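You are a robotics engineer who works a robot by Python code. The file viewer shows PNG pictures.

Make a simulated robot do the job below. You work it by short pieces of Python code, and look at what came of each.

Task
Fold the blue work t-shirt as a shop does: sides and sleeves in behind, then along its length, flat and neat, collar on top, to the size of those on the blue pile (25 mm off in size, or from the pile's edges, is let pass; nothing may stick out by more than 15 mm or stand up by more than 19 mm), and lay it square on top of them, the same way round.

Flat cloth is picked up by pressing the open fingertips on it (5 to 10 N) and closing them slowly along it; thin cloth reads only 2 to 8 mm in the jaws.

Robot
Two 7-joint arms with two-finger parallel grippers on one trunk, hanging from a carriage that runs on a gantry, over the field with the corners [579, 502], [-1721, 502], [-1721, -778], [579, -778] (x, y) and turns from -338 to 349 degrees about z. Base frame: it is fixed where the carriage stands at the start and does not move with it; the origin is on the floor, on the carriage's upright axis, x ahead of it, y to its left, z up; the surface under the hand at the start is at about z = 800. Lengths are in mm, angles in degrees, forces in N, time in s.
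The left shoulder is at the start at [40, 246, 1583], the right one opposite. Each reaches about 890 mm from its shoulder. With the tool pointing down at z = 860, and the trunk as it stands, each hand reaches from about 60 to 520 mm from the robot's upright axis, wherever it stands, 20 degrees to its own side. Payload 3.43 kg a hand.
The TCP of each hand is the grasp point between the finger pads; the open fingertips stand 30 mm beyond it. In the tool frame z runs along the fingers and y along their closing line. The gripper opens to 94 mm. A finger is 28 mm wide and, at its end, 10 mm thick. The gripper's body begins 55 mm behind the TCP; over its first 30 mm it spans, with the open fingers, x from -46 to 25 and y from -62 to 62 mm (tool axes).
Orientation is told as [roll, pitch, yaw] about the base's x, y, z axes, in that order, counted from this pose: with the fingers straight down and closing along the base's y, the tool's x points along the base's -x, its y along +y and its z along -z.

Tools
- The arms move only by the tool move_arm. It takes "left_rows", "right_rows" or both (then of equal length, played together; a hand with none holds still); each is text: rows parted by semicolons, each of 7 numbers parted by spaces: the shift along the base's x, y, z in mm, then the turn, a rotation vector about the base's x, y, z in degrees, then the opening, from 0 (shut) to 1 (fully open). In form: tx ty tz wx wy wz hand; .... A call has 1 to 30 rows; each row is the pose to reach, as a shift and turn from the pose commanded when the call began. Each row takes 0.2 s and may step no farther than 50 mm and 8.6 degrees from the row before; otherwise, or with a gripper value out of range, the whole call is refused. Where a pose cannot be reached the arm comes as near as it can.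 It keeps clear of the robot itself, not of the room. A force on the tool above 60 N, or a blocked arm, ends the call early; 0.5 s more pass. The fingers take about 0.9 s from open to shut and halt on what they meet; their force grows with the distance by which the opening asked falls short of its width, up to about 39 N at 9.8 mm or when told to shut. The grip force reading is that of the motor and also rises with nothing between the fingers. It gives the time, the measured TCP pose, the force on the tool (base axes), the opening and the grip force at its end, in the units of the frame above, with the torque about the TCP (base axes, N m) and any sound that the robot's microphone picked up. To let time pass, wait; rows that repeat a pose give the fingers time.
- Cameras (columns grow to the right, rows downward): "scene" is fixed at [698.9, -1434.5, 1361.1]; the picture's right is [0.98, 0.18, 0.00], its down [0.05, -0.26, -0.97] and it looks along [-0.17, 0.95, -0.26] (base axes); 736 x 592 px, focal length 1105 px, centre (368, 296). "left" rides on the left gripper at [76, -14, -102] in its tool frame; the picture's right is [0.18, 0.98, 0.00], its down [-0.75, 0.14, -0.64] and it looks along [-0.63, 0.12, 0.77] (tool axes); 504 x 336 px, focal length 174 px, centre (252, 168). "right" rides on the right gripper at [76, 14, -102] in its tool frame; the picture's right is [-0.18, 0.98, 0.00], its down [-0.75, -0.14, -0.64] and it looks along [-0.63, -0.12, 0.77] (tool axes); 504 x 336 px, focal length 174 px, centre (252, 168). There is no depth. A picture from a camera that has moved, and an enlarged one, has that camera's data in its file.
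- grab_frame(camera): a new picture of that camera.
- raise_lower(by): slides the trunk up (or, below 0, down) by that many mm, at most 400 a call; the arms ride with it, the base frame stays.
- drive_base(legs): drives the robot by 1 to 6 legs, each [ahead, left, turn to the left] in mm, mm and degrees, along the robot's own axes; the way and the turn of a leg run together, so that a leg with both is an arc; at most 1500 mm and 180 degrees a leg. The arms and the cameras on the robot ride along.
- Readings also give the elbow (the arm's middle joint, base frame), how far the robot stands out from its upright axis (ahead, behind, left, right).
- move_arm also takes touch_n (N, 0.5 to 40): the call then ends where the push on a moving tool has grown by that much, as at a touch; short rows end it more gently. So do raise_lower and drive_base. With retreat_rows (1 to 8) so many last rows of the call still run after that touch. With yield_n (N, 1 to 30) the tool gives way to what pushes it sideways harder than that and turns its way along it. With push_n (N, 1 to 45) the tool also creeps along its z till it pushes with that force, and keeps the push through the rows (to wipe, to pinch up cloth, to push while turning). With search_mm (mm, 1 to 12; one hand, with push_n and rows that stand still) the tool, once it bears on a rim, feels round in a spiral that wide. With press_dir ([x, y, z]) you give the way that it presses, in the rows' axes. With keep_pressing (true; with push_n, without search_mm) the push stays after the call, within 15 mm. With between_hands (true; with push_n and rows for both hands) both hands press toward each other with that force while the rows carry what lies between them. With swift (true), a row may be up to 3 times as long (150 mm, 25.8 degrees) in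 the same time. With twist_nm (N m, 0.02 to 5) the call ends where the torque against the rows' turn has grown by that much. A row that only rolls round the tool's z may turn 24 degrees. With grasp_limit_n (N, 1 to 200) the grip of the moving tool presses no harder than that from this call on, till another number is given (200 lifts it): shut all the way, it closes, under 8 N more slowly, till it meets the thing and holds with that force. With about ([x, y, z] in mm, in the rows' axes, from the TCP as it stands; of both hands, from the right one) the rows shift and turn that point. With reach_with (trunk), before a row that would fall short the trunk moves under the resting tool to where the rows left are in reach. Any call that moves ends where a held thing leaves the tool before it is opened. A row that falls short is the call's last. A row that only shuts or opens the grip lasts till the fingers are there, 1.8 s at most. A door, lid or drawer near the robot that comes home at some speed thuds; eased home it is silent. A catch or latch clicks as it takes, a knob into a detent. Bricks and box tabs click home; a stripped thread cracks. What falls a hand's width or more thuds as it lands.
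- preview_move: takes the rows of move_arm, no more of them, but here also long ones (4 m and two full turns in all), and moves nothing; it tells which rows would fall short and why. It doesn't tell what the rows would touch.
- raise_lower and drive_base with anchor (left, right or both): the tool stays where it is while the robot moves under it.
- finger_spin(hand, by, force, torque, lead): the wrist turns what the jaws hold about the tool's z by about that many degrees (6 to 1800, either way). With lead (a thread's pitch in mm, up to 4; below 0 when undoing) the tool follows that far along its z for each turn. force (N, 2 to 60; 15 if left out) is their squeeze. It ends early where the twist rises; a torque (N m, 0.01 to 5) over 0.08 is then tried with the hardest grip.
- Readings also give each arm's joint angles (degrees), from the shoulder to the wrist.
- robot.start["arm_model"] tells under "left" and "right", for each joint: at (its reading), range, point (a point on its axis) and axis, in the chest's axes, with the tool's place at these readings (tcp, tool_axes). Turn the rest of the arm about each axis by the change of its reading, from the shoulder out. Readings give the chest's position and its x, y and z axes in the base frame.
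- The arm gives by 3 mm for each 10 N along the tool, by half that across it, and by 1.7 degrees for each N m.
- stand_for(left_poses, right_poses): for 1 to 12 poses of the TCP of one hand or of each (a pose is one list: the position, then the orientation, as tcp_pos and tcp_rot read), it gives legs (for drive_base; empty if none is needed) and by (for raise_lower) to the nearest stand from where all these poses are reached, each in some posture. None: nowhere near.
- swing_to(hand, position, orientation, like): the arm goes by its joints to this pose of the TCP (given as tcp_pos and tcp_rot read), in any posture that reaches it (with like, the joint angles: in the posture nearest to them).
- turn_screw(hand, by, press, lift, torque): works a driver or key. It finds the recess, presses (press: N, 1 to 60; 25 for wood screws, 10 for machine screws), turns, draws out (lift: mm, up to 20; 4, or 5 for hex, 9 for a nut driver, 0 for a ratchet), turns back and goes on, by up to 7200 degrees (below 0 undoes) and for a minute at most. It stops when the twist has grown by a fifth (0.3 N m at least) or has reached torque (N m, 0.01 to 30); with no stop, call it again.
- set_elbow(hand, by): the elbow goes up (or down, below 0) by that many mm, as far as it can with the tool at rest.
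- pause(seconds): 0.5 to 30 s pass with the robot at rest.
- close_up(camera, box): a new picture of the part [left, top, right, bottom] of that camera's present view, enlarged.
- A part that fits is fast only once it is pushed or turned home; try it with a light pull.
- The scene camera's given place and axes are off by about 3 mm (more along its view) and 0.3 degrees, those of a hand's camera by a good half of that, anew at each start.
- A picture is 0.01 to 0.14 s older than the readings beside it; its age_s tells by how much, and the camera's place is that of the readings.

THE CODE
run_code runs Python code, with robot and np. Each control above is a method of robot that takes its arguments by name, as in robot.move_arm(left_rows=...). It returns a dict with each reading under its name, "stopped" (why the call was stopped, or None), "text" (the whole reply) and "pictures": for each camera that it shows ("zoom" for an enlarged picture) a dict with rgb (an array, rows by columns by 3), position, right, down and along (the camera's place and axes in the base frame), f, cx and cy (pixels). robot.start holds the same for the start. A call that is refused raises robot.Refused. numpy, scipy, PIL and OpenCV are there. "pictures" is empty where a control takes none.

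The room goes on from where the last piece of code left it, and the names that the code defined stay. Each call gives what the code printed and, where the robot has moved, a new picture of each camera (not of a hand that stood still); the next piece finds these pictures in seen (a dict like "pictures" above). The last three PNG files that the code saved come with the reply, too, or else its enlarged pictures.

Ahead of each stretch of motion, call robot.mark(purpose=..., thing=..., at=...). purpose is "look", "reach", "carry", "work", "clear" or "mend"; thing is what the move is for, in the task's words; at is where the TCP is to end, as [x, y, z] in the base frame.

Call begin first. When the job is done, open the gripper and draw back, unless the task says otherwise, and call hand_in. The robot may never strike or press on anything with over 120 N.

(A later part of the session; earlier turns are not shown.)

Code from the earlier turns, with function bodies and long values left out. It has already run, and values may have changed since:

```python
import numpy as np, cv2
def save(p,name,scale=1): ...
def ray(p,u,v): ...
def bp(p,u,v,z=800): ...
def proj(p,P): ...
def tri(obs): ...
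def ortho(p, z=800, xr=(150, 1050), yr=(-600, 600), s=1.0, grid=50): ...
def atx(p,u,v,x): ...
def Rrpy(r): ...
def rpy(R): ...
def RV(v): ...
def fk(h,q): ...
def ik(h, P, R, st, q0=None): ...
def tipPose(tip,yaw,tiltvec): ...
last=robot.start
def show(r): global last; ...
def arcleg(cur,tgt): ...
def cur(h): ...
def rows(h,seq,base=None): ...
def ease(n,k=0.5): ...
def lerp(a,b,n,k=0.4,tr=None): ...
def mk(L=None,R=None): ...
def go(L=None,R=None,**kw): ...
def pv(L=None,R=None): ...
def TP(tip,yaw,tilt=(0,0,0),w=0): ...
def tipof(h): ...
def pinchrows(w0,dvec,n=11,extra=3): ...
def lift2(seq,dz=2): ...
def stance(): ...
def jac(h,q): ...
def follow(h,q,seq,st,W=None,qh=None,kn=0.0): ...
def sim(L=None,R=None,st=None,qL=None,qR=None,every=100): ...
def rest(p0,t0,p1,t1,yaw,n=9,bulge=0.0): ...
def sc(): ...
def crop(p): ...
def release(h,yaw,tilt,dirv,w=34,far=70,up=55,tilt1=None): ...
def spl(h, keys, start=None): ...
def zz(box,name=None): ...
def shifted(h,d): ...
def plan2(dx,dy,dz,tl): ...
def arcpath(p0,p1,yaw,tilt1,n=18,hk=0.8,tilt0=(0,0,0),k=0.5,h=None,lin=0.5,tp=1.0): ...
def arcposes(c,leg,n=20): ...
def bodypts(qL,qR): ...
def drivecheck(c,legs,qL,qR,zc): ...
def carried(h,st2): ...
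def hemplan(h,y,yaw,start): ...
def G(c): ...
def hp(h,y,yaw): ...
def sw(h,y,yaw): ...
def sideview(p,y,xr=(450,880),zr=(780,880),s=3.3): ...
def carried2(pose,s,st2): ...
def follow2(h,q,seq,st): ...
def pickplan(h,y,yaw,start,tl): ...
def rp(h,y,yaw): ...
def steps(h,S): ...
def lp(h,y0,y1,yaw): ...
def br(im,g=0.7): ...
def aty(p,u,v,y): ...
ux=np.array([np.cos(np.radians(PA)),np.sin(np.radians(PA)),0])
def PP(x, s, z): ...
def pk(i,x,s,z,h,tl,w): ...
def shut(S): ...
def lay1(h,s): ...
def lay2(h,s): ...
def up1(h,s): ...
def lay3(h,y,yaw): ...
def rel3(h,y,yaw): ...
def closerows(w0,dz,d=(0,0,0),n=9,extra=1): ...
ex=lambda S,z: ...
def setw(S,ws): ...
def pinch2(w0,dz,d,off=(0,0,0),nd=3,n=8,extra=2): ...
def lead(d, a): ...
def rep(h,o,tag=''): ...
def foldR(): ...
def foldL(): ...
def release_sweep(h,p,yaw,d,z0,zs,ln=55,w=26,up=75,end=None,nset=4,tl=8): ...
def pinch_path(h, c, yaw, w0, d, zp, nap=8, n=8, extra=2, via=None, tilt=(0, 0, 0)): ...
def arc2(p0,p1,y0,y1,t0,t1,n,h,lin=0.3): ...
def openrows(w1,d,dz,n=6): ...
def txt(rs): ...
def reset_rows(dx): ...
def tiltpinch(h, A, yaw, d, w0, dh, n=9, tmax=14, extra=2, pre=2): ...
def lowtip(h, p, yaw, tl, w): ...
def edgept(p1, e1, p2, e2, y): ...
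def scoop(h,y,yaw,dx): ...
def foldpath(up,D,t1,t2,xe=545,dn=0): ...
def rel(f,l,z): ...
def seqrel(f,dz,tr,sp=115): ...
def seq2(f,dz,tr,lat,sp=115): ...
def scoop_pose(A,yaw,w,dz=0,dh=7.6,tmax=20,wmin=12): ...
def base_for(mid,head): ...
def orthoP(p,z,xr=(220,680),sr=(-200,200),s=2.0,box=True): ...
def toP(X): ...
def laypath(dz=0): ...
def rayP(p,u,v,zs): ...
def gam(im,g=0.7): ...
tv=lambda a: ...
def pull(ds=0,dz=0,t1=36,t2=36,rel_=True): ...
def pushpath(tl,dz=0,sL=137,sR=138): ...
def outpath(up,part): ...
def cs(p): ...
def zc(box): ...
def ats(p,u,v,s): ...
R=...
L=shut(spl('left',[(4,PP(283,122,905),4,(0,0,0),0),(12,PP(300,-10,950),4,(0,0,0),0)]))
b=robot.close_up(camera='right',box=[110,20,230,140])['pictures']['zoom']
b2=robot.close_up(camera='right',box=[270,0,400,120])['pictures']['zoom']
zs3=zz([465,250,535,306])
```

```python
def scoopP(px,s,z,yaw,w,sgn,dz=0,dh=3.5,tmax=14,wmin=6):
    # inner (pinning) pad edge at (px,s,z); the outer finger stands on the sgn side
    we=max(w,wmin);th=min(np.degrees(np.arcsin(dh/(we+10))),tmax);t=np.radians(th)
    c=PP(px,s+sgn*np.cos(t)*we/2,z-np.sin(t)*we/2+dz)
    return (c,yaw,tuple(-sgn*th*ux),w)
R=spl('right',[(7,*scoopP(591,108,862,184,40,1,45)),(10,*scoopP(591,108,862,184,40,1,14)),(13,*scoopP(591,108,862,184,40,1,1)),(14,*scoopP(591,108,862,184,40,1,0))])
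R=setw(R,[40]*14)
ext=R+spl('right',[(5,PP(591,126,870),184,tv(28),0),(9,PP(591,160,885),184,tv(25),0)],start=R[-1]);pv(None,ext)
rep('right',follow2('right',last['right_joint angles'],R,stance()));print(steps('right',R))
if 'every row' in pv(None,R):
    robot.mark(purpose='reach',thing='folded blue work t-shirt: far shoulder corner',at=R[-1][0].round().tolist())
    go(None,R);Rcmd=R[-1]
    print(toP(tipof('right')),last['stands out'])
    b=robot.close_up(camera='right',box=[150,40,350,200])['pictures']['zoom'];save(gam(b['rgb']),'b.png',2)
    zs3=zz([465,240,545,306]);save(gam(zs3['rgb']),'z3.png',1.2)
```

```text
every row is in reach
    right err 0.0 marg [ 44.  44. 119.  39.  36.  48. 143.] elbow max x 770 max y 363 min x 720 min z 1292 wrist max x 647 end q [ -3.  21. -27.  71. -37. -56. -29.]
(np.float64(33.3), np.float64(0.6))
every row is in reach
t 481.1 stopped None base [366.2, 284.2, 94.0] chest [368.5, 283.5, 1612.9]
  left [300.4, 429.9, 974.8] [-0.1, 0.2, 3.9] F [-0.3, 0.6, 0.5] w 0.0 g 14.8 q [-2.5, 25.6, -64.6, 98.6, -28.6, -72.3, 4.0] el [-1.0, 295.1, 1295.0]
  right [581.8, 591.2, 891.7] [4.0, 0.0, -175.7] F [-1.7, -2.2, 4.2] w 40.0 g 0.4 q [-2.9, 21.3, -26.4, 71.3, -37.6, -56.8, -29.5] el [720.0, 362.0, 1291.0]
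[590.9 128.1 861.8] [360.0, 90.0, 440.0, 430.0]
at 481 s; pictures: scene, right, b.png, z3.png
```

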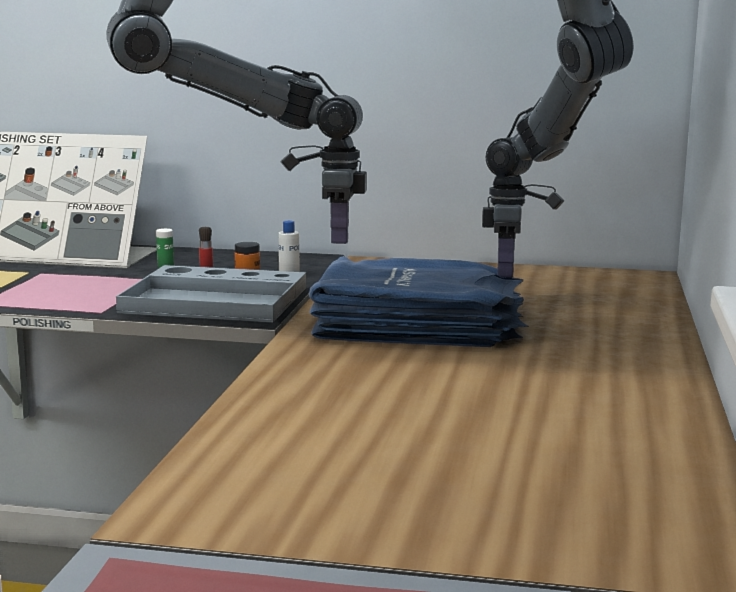

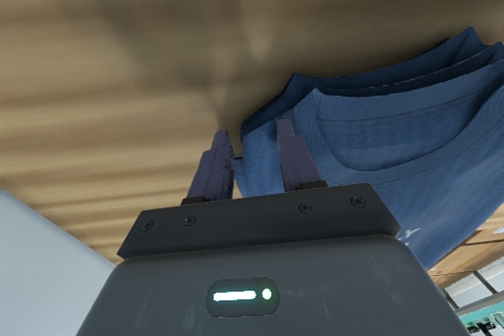

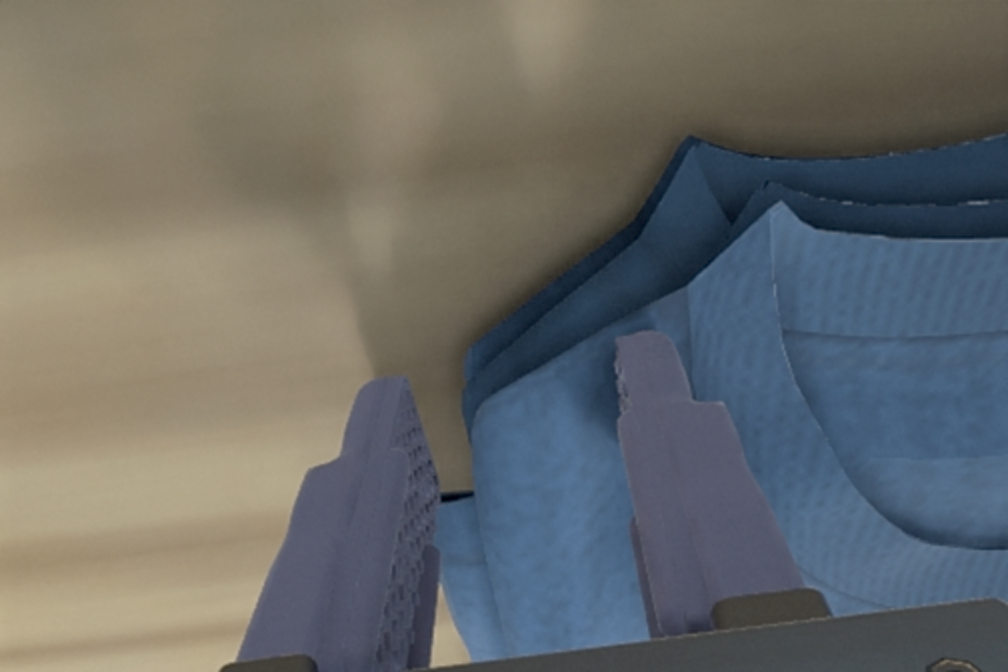

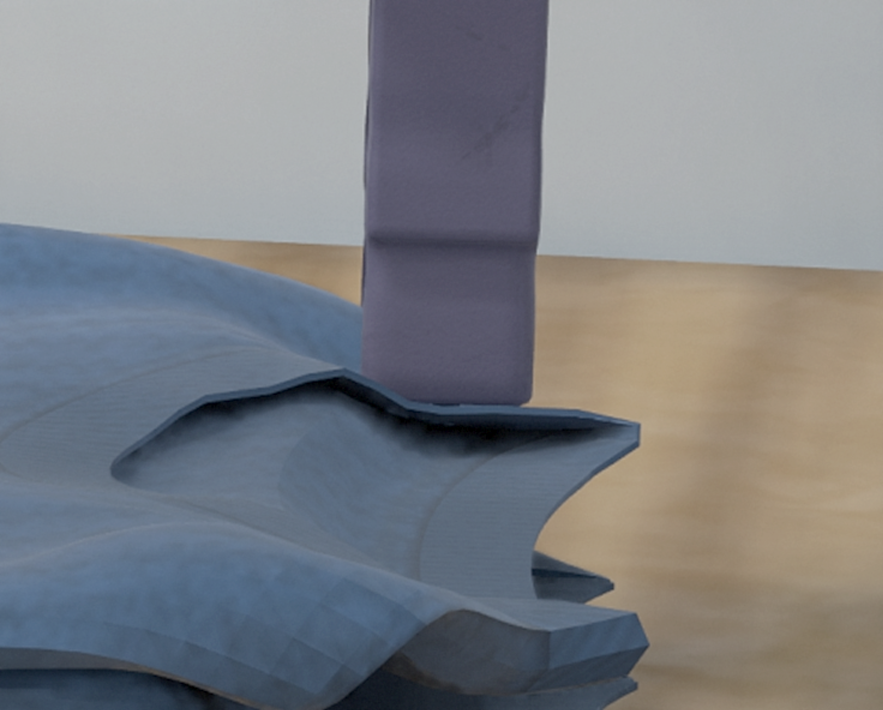

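```python
S1=[TP(*scoopP(591,108,861.5,184,w,1)) for w in list(np.linspace(35.5,13,6))+[0,0,0,0,0]]
robot.mark(purpose='work',thing='folded blue work t-shirt: draw the upper half flush with the lower',at=PP(591,138,897).round().tolist())
r=show(robot.move_arm(right_rows=rows('right',S1,base=Rcmd)));Rcmd=S1[-1]
print(toP(tipof('right')))
if 2.5<last['right_width']<11:
    S2=shut(spl('right',[(2,PP(591,112,868),184,tv(15),0),(8,PP(592,126,871),184,tv(26),0)],start=Rcmd))
    show(robot.move_arm(right_rows=rows('right',S2,base=Rcmd)));Rcmd=S2[-1]
    print(toP(tipof('right')))
b=robot.close_up(camera='right',box=[150,40,350,200])['pictures']['zoom'];save(gam(b['rgb']),'b.png',2)
zs=zz([305,240,425,320]);zs2=zz([415,240,535,320]);save(gam(np.hstack([zs['rgb'],zs2['rgb']])),'z2.png',1)
```

```text
t 483.8 stopped None base [366.2, 284.2, 94.0] chest [368.5, 283.6, 1612.8]
  left [300.4, 429.9, 974.7] [-0.1, 0.2, 3.9] F [-0.9, -0.2, 0.8] w 0.0 g 14.6 q [-2.5, 25.6, -64.6, 98.6, -28.6, -72.3, 4.0] el [-1.0, 296.0, 1295.0]
  right [582.7, 578.1, 891.0] [12.9, 0.0, -175.8] F [-0.6, -0.7, 4.5] w 3.6 g 39.4 q [0.0, 16.8, -20.2, 64.6, -48.8, -63.0, -27.4] el [696.0, 378.0, 1285.0]
[590.9 110.3 861.8]
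t 486.1 stopped None base [366.2, 284.2, 94.0] chest [368.4, 283.4, 1612.8]
  left [300.2, 429.6, 974.8] [-0.1, 0.2, 3.9] F [-1.4, -0.7, 1.0] w 0.0 g 13.9 q [-2.5, 25.6, -64.6, 98.6, -28.6, -72.3, 4.0] el [-1.0, 296.0, 1295.0]
  right [581.8, 599.4, 897.4] [26.0, 0.3, -175.8] F [-1.4, 0.1, 1.0] w 4.2 g 18.3 q [13.1, 9.7, -12.1, 42.9, -58.1, -72.5, -29.4] el [653.0, 451.0, 1293.0]
[591.6 125.2 870.4]
at 486 s; pictures: scene, right, b.png, z2.png
```

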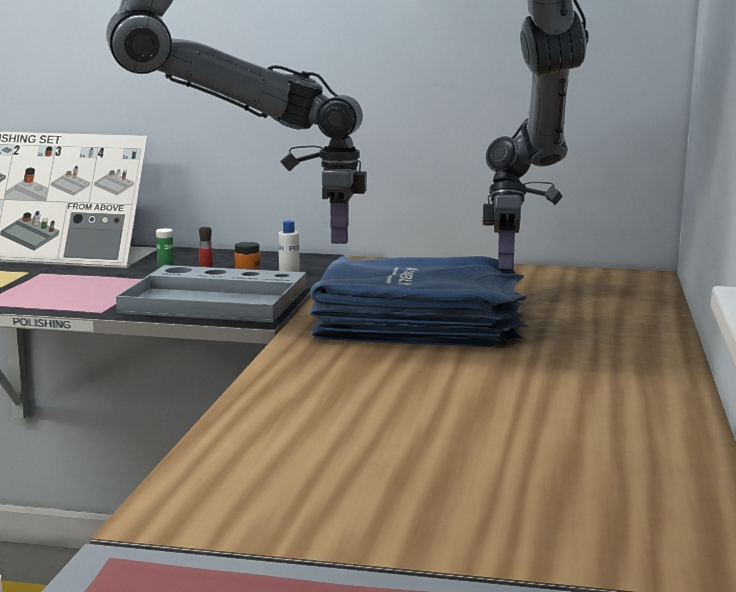

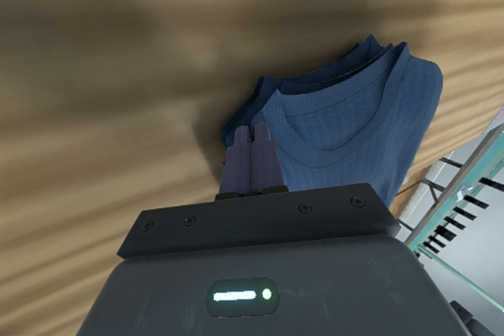

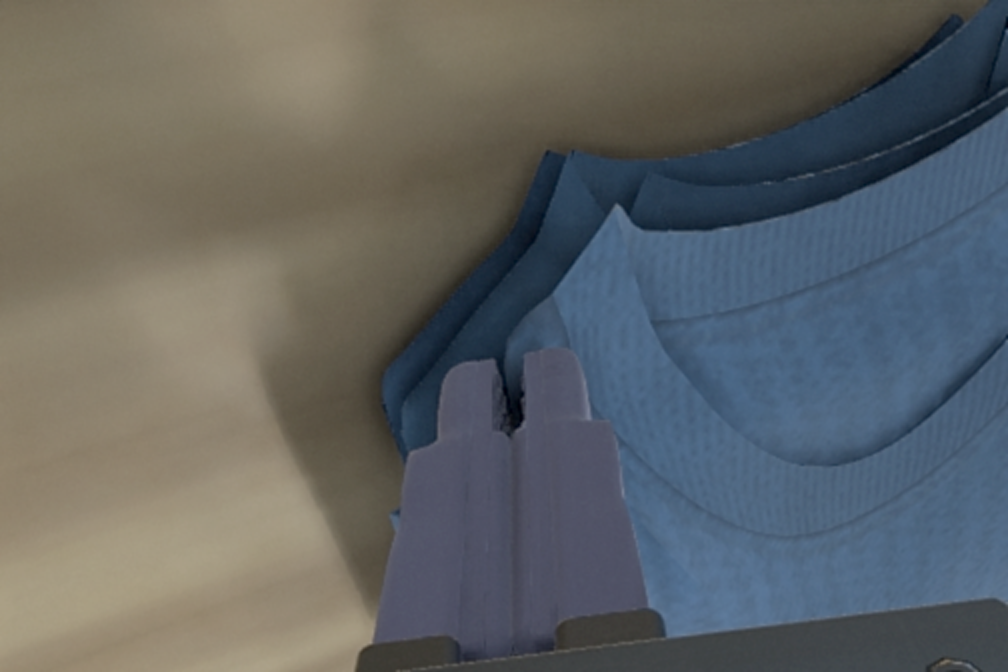

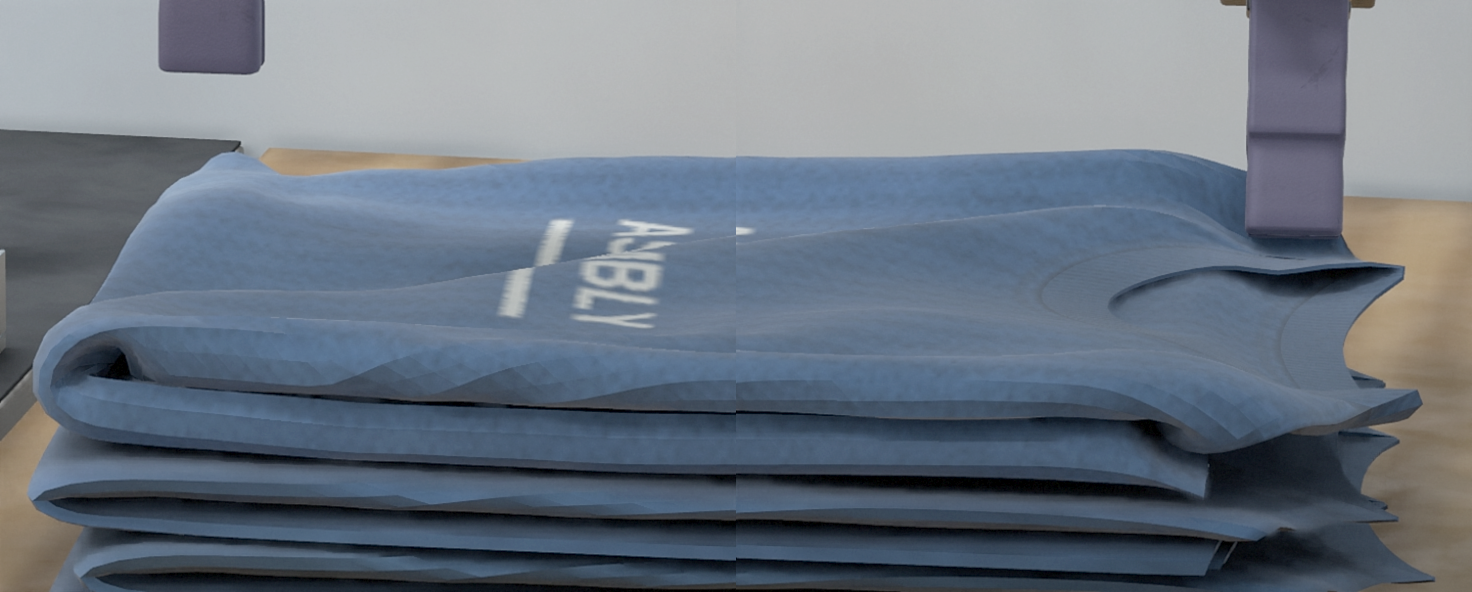

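```python
R=setw(spl('right',[(3,PP(592,127,871),184,tv(26),18),(7,PP(592,156,874),184,tv(22),20),(10,PP(588,166,905),184,tv(15),30),(13,PP(570,135,940),184,tv(8),44),(17,PP(545,60,950),184,(0,0,0),48)]),[18,18,18])
rep('right',follow2('right',last['right_joint angles'],R,stance()));print(steps('right',R))
if 'every row' in pv(None,R):
    robot.mark(purpose='clear',thing='folded blue work t-shirt: let the shoulder go',at=R[-1][0].round().tolist())
    go(None,R)
    pl,pr=G('left'),G('right')
    save(np.hstack([orthoP(pl,875,sr=(-190,190),s=1.9),orthoP(pr,875,sr=(-190,190),s=1.9)]),'o.png')
    zs=zz([305,240,425,320]);zs2=zz([415,240,535,320]);save(gam(np.hstack([zs['rgb'],zs2['rgb']])),'z2.png',1)
    print(toP(pl['position']),toP(pr['position']))
```

```text
right err 0.0 marg [ 49.  33. 119.  41.  18.  40. 141.] elbow max x 759 max y 459 min x 654 min z 1280 wrist max x 643 end q [-17.  28. -28. 102. -40. -67. -15.]
(np.float64(24.4), np.float64(2.3))
every row is in reach
t 490.0 stopped None base [366.2, 284.2, 94.0] chest [368.4, 283.6, 1612.8]
  left [300.2, 430.1, 974.8] [-0.1, 0.2, 3.9] F [-0.4, 1.4, 1.4] w 0.0 g 14.1 q [-2.5, 25.6, -64.5, 98.6, -28.6, -72.3, 4.0] el [-1.0, 295.0, 1295.0]
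  right [541.0, 518.8, 980.5] [0.1, -0.2, -176.0] F [0.7, -1.0, 0.0] w 47.2 g 0.0 q [-17.2, 27.6, -28.0, 101.5, -41.5, -67.2, -14.5] el [759.0, 288.0, 1311.0]
[ 222.8  -24.3 1077.8] [ 621.6   46.7 1081.7]
at 490 s; pictures: scene, right, o.png, z2.png
```

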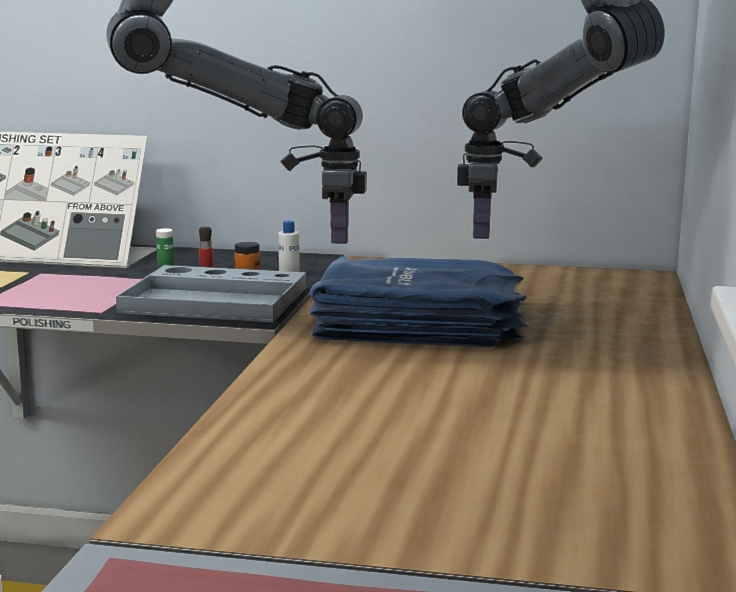

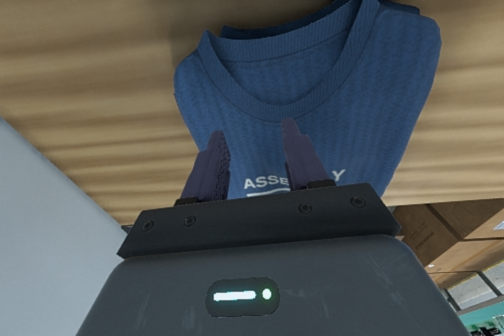

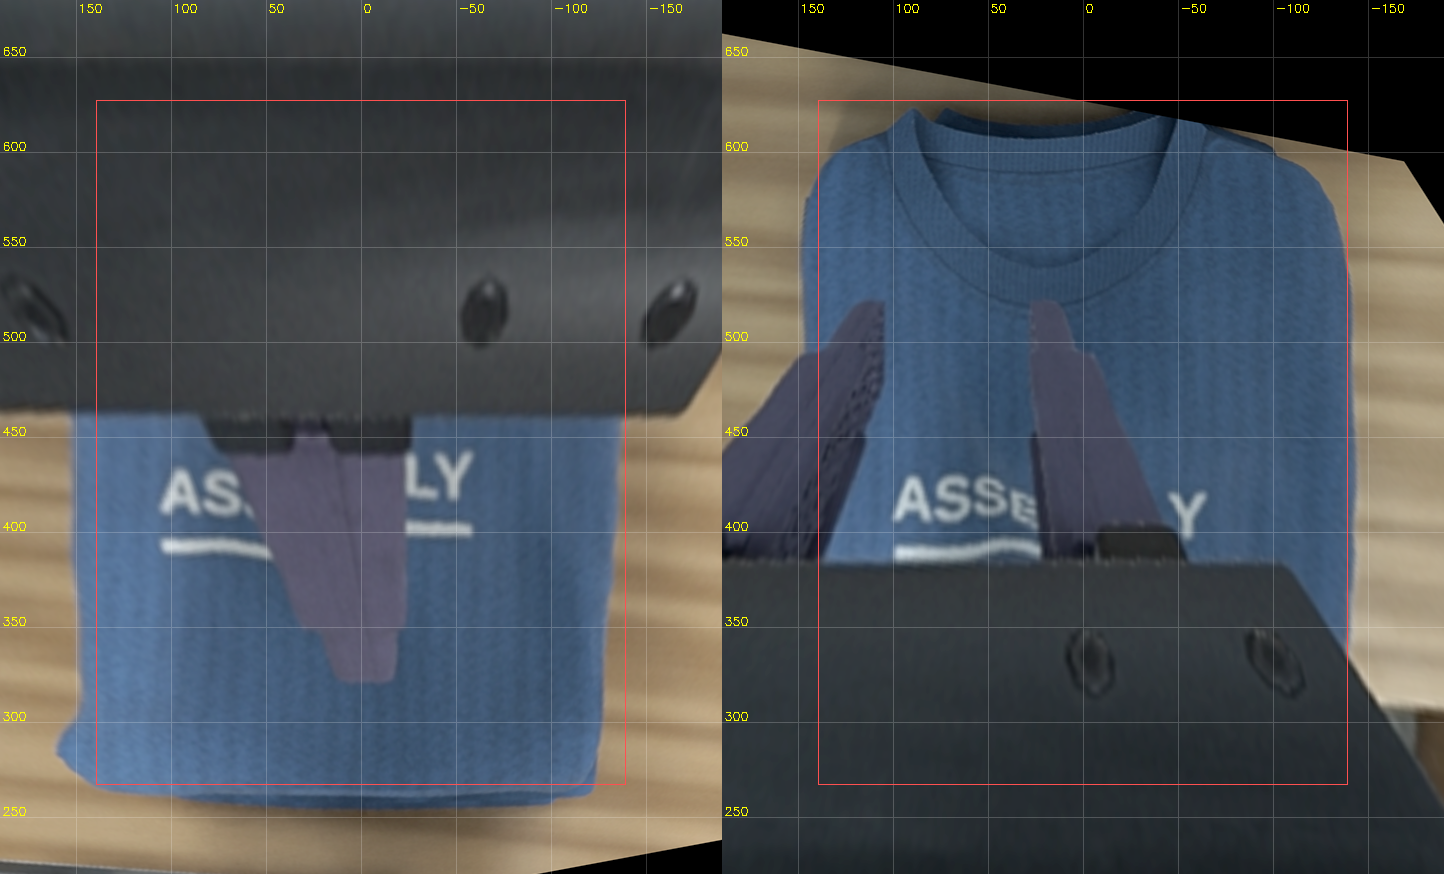

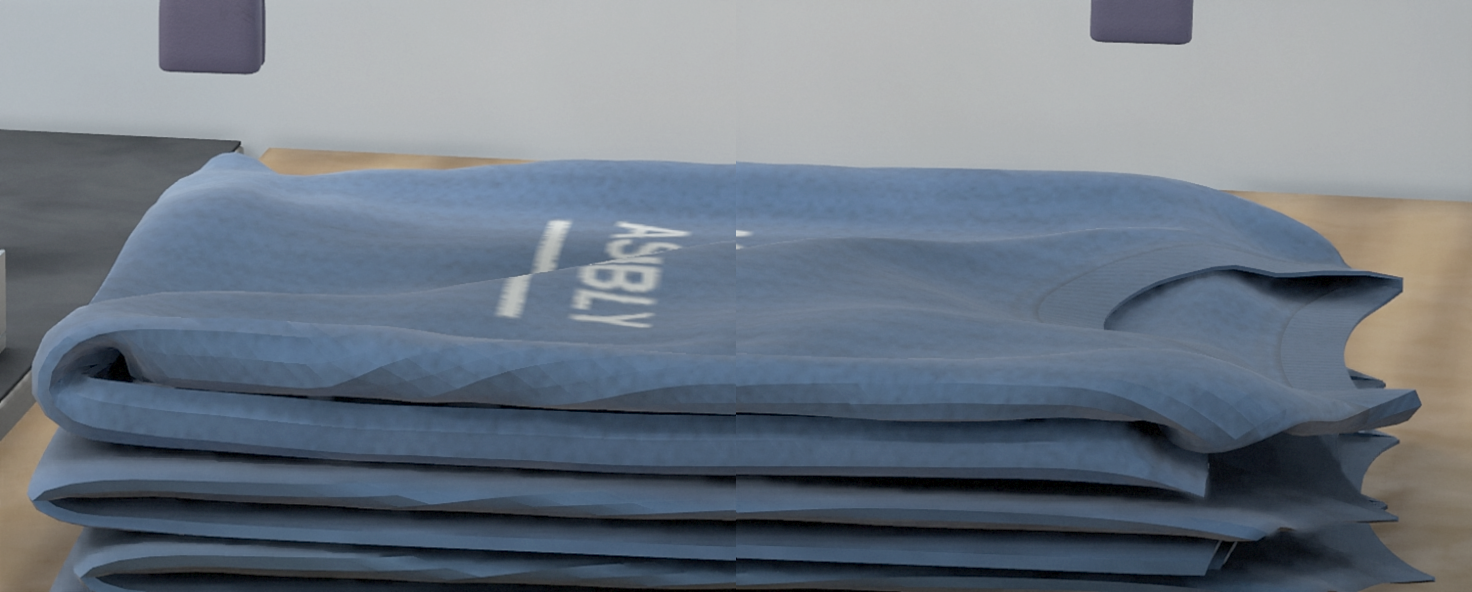

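```python
NE={'left':(352,-90,4),'right':(520,-95,184)}
def nearpose(h,w,dz=0,z=864.3,ds=0): 
    px,s,yaw=NE[h];return scoopP(px,s+ds,z,yaw,w,-1,dz,dh=7.8,tmax=20,wmin=12)
S={};ext={}
for h in NE:
    S[h]=setw(spl(h,[(10,*nearpose(h,47,50))]),[47]*10)
    ext[h]=S[h]+spl(h,[(5,*nearpose(h,47,0)),(9,*nearpose(h,0,0)),(13,*nearpose(h,0,12,ds=-20)),(18,*nearpose(h,20,25,ds=-60))],start=S[h][-1])
    print(steps(h,S[h]));rep(h,follow2(h,last[h+'_joint angles'],ext[h],stance()))
if 'every row' in pv(ext['left'],ext['right']):
    robot.mark(purpose='reach',thing='folded blue work t-shirt: near edge, to square it on the pile',at=S['right'][-1][0].round().tolist())
    go(S['left'],S['right']);print(last['stands out'])
    pl,pr=G('left'),G('right')
    a=robot.close_up(camera='left',box=[150,20,350,200])['pictures']['zoom'];b=robot.close_up(camera='right',box=[150,20,350,200])['pictures']['zoom']
    save(np.hstack([orthoP(a,868,xr=(240,440),sr=(-180,-60),s=4.5),orthoP(b,868,xr=(440,640),sr=(-180,-60),s=4.5)]),'o.png')
    print(toP(pl['position']),toP(pr['position']))
```

```text
(np.float64(12.4), np.float64(0.8))
    left err 0.0 marg [ 65.  30.  17.  46.  58.  43. 158.] elbow max x 95 max y 373 min x -4 min z 1278 wrist max x 367 end q [  13.    9. -128.   79.   25.  -72.   14.]
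(np.float64(18.9), np.float64(0.8))
    right err 0.0 marg [ 45.  54.  62.  39.  38.  49. 133.] elbow max x 819 max y 290 min x 770 min z 1320 wrist max x 611 end q [-21.  35. -85.  89.  46. -41. -39.]
every row is in reach
t 492.5 stopped None base [366.2, 284.2, 94.0] chest [368.4, 283.5, 1613.2]
  left [360.8, 327.7, 940.9] [7.7, 0.2, 4.1] F [0.4, 0.7, 1.0] w 46.8 g 0.0 q [11.2, 17.7, -108.4, 89.3, 6.7, -71.5, 10.9] el [41.0, 354.0, 1286.0]
  right [528.8, 333.9, 941.1] [-7.8, -0.1, -175.9] F [1.5, 0.1, 0.7] w 47.2 g 0.1 q [-18.3, 39.9, -76.5, 100.4, 29.0, -52.7, -34.5] el [810.0, 275.0, 1346.0]
[260.0, 100.0, 400.0, 520.0]
[ 276.1 -144.5 1041. ] [ 596.4 -150.6 1039.7]
at 493 s; pictures: scene, right, left, o.png
```

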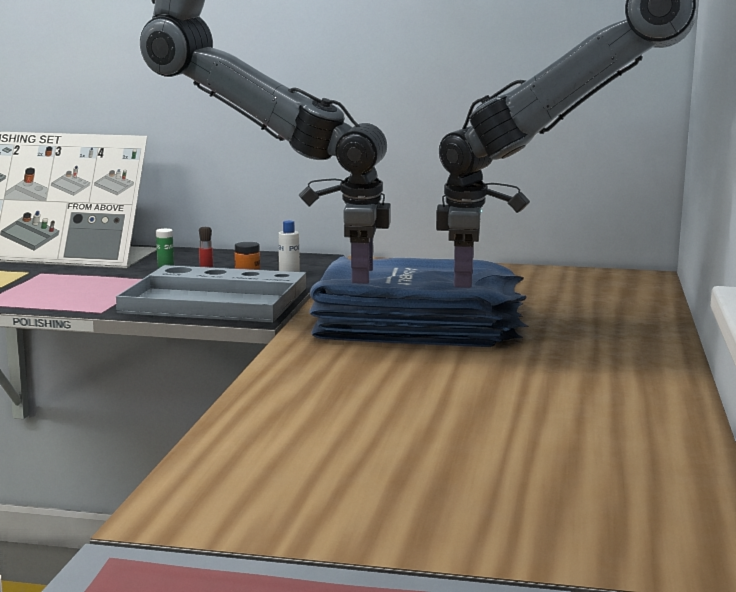

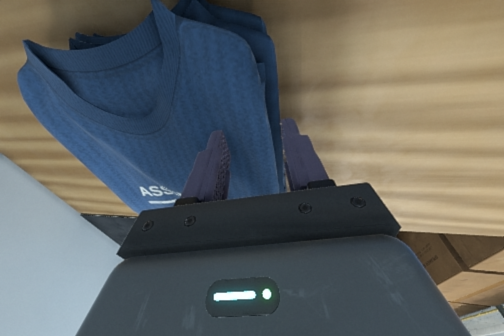

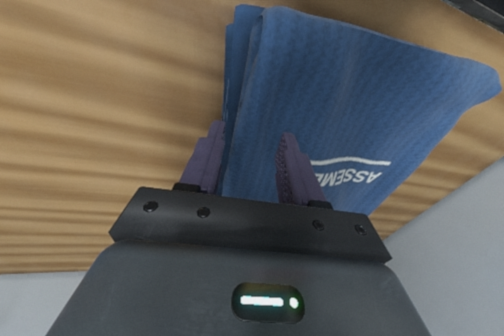

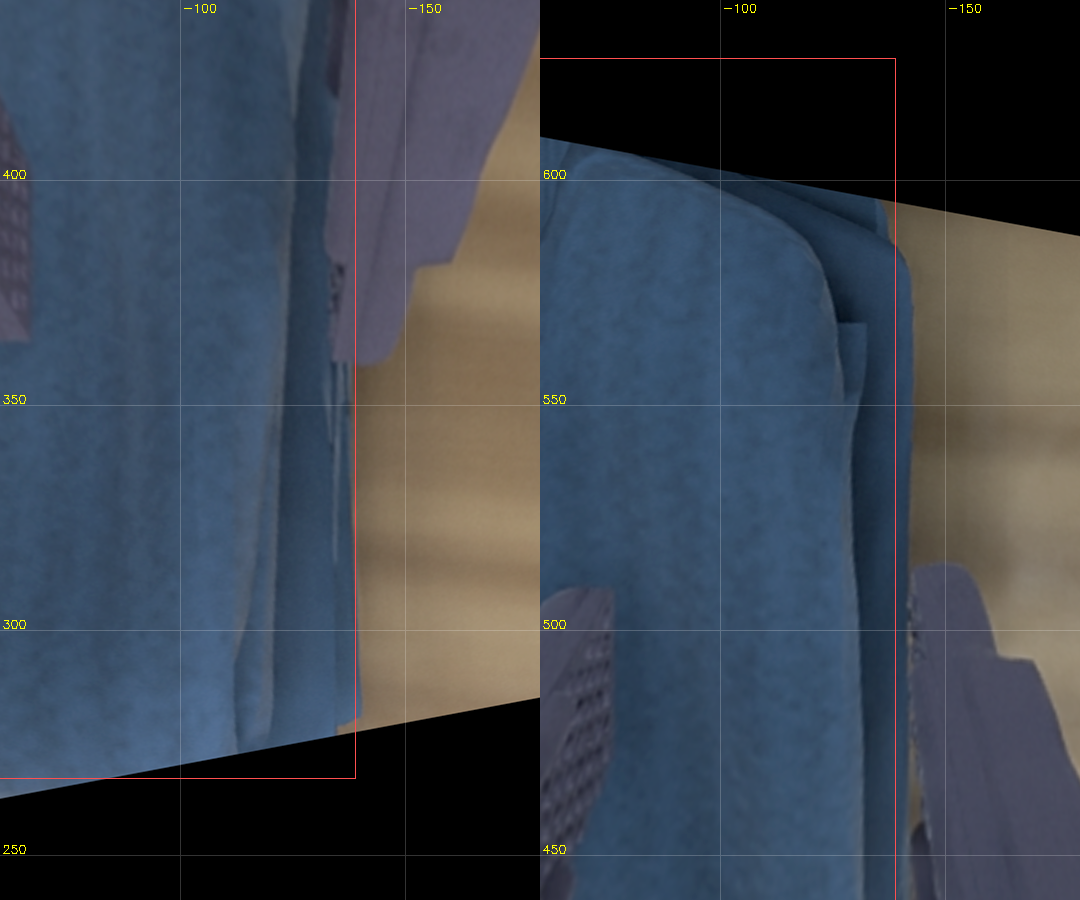

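```python
NE={'left':(352,-89,4),'right':(520,-96,184)}
S={h:spl(h,[(3,*nearpose(h,47,16)),(6,*nearpose(h,47,2)),(7,*nearpose(h,47,0))]) for h in NE}
robot.mark(purpose='reach',thing='folded blue work t-shirt: grip its near edge',at=S['right'][-1][0].round().tolist())
go(S['left'],S['right']);cmd={h:S[h][-1] for h in NE}
print(toP(tipof('left')),toP(tipof('right')))
a=robot.close_up(camera='left',box=[150,40,350,200])['pictures']['zoom'];b=robot.close_up(camera='right',box=[150,40,350,200])['pictures']['zoom']
save(gam(np.hstack([a['rgb'],b['rgb']])),'h.png',1.5)
zs=zz([305,250,425,330]);zs2=zz([415,250,535,330]);save(gam(np.hstack([zs['rgb'],zs2['rgb']])),'z2.png',1)
```

```text
t 494.2 stopped None base [366.2, 284.2, 94.0] chest [368.4, 283.4, 1613.5]
  left [360.2, 328.0, 893.0] [8.0, -0.2, 4.1] F [-2.6, -0.1, 10.2] w 46.8 g 0.8 q [9.5, 14.1, -108.2, 77.6, 6.9, -63.3, 11.4] el [63.0, 347.0, 1281.0]
  right [528.2, 333.8, 892.8] [-8.0, -0.2, -176.0] F [-0.5, -0.8, 7.8] w 47.2 g 0.2 q [-17.5, 34.9, -74.5, 89.0, 23.8, -46.7, -30.8] el [785.0, 274.0, 1329.0]
[ 352.1 -112.8  863.3] [ 519.5 -118.7  863.1]
at 496 s; pictures: scene, right, left, h.png, z2.png
```

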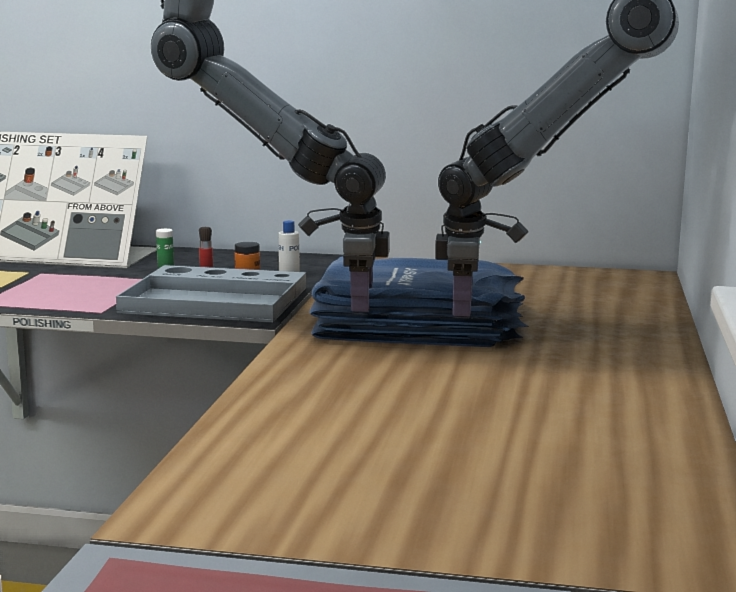

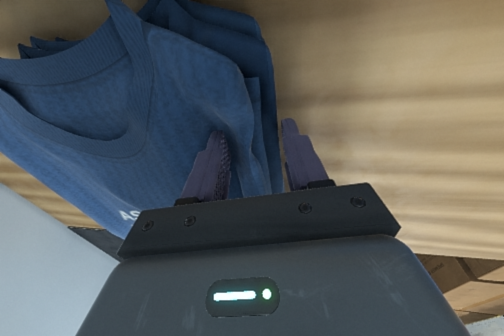

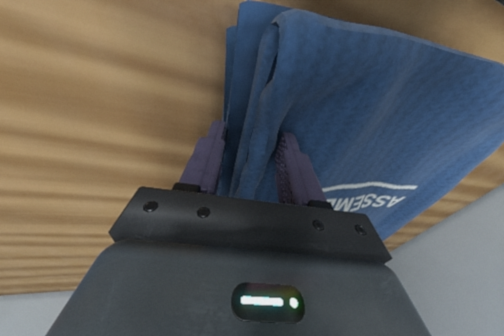

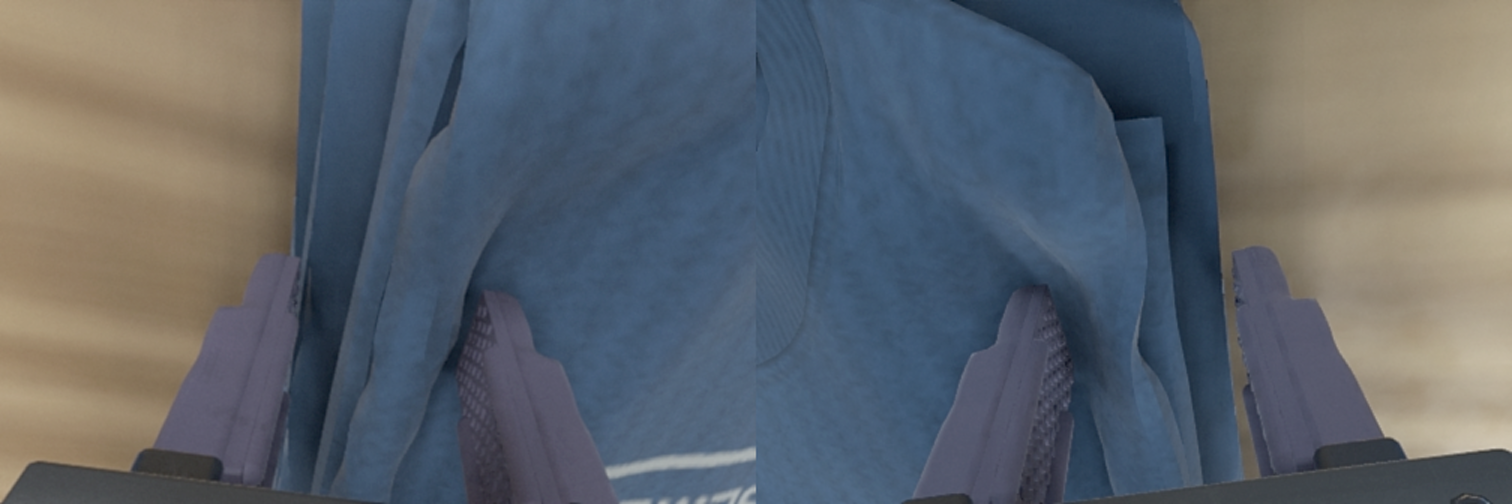

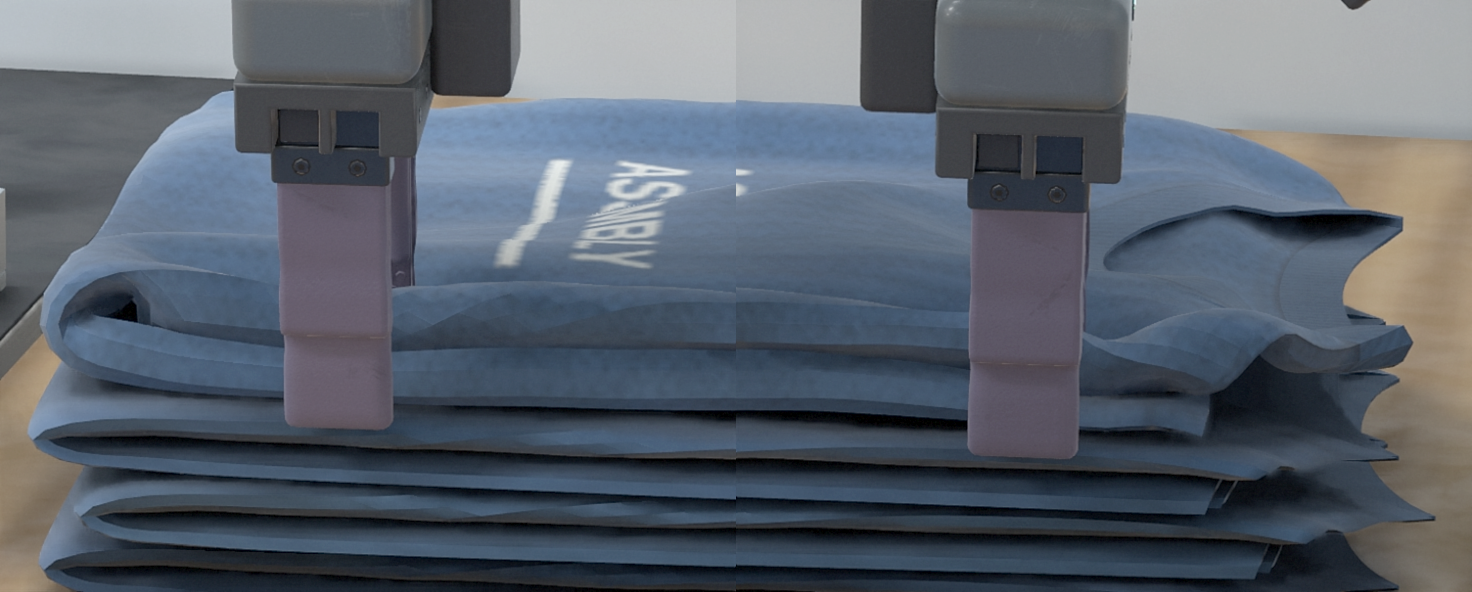

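```python
kw={}
for h in NE:
    S1=[TP(*nearpose(h,w,z=864.8)) for w in list(np.linspace(42.5,15,7))+[0,0,0,0,0]]
    kw[h+'_rows']=rows(h,S1,base=cmd[h]);cmd[h]=S1[-1]
robot.mark(purpose='work',thing='folded blue work t-shirt: draw it square on the pile',at=PP(520,-130,903).round().tolist())
show(robot.move_arm(**kw));t0={h:toP(tipof(h)) for h in NE};print(t0)
if min(last['left_width'],last['right_width'])>6.5:
    kw={}
    for h,d in (('left',17),('right',14)):
        px,s,yaw=NE[h];s0=t0[h][1]
        S2=shut(spl(h,[(3,PP(px,s0-1,875),yaw,tv(-23),0),(10,PP(px,s0-d,877),yaw,tv(-30),0)],start=cmd[h]))
        kw[h+'_rows']=rows(h,S2,base=cmd[h]);cmd[h]=S2[-1]
    print(robot.preview_move(**kw)['text'])
    show(robot.move_arm(**kw));print({h:toP(tipof(h)) for h in NE},last['stands out'])
a=robot.close_up(camera='left',box=[150,40,350,200])['pictures']['zoom'];b=robot.close_up(camera='right',box=[150,40,350,200])['pictures']['zoom']
save(gam(np.hstack([a['rgb'],b['rgb']])),'h.png',1.5)
zs=zz([305,250,425,330]);zs2=zz([415,250,535,330]);save(gam(np.hstack([zs['rgb'],zs2['rgb']])),'z2.png',1)
```

```text
t 498.3 stopped None base [366.2, 284.2, 94.0] chest [368.5, 283.6, 1613.3]
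  left [359.9, 339.9, 893.3] [20.5, -0.3, 3.7] F [-1.0, -1.8, 11.8] w 12.4 g 12.2 q [15.1, 8.0, -126.8, 73.0, 25.2, -67.5, 12.9] el [93.0, 372.9, 1281.0]
  right [527.1, 345.6, 893.0] [-20.6, 0.0, -176.1] F [1.2, -0.8, 7.8] w 10.6 g 13.9 q [-17.3, 31.8, -81.5, 83.2, 43.4, -37.4, -38.1] el [769.0, 267.0, 1321.0]
{'left': array([352.8, -94.5, 865.2]), 'right': array([ 519.4, -100.5,  864.9])}
every row is in reach
t 500.8 stopped None base [366.2, 284.2, 94.0] chest [368.4, 283.6, 1613.2]
  left [360.3, 318.8, 902.8] [29.9, -0.1, 3.7] F [1.2, 2.0, 2.4] w 9.6 g 12.2 q [15.6, 0.1, -143.5, 67.7, 38.7, -75.9, 16.1] el [133.0, 373.0, 1280.0]
  right [528.7, 327.2, 902.7] [-30.0, -0.1, -176.0] F [-0.6, -1.1, -0.8] w 7.6 g 17.9 q [-20.4, 28.6, -85.4, 77.3, 57.1, -27.8, -41.6] el [753.0, 246.0, 1320.0]
{'left': array([ 351.6, -111.2,  876.8]), 'right': array([ 519.6, -114.5,  876.7])} [260.0, 180.0, 320.0, 460.0]
at 502 s; pictures: scene, right, left, h.png, z2.png
```

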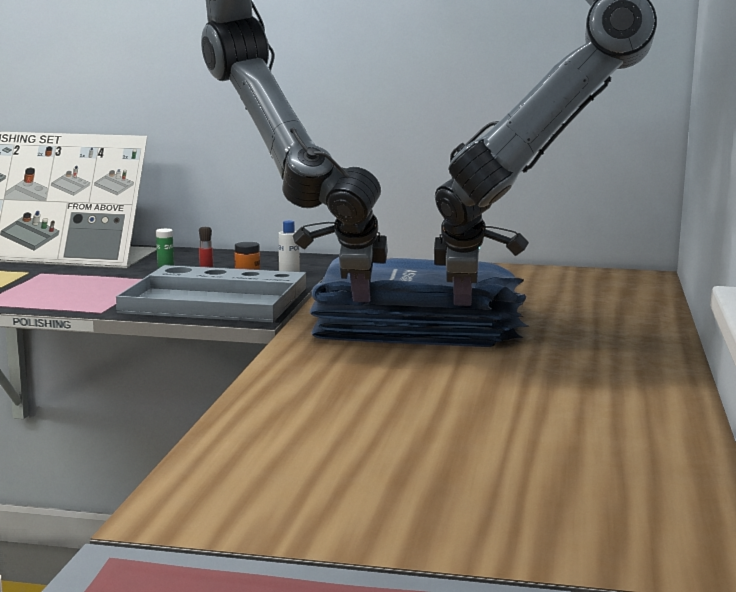

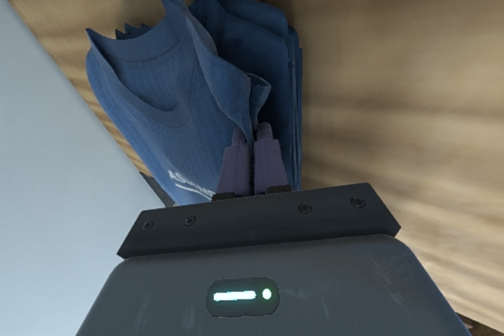

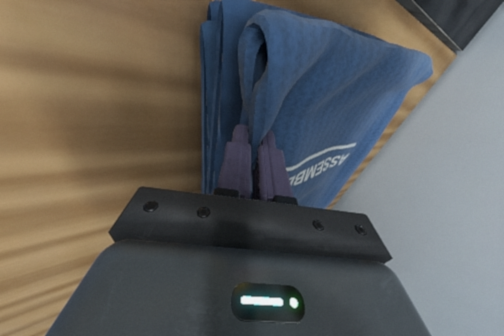

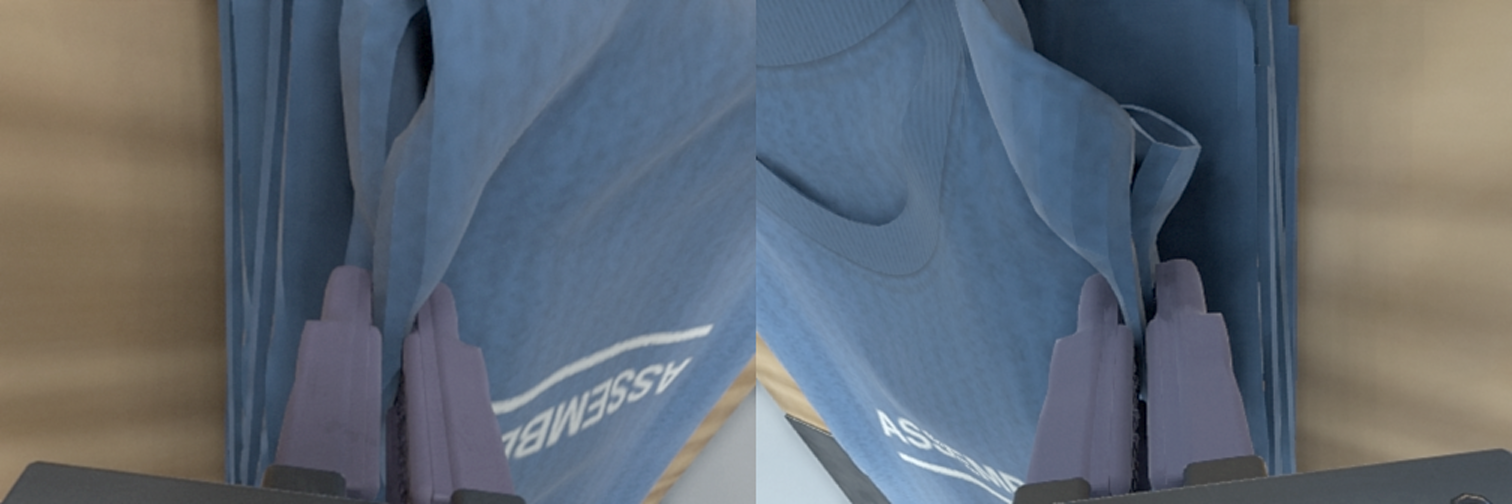

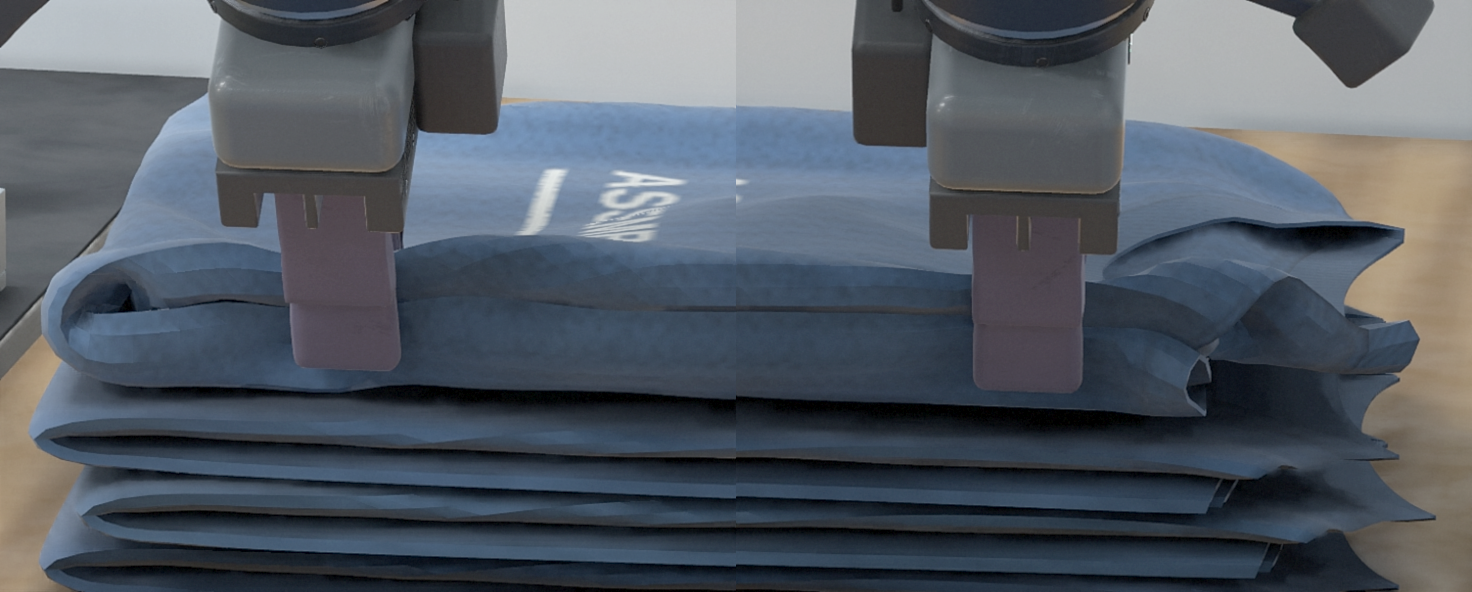

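```python
pl2,pr2=G('left'),G('right')
save(np.vstack([np.hstack([orthoP(pl,882,xr=(240,480),sr=(40,200),s=2.2,box=False),orthoP(pl2,882,xr=(240,480),sr=(40,200),s=2.2,box=False),
                           orthoP(pr,882,xr=(400,640),sr=(40,200),s=2.2,box=False),orthoP(pr2,882,xr=(400,640),sr=(40,200),s=2.2,box=False)])]),'o.png')
print(toP(pl['position']),toP(pl2['position']),toP(pr['position']),toP(pr2['position']))
```

```text
[ 276.1 -144.5 1041. ] [ 274.6 -189.2  984.1] [ 596.4 -150.6 1039.7] [ 595.7 -192.7  983.4]
at 502 s; pictures: o.png
```

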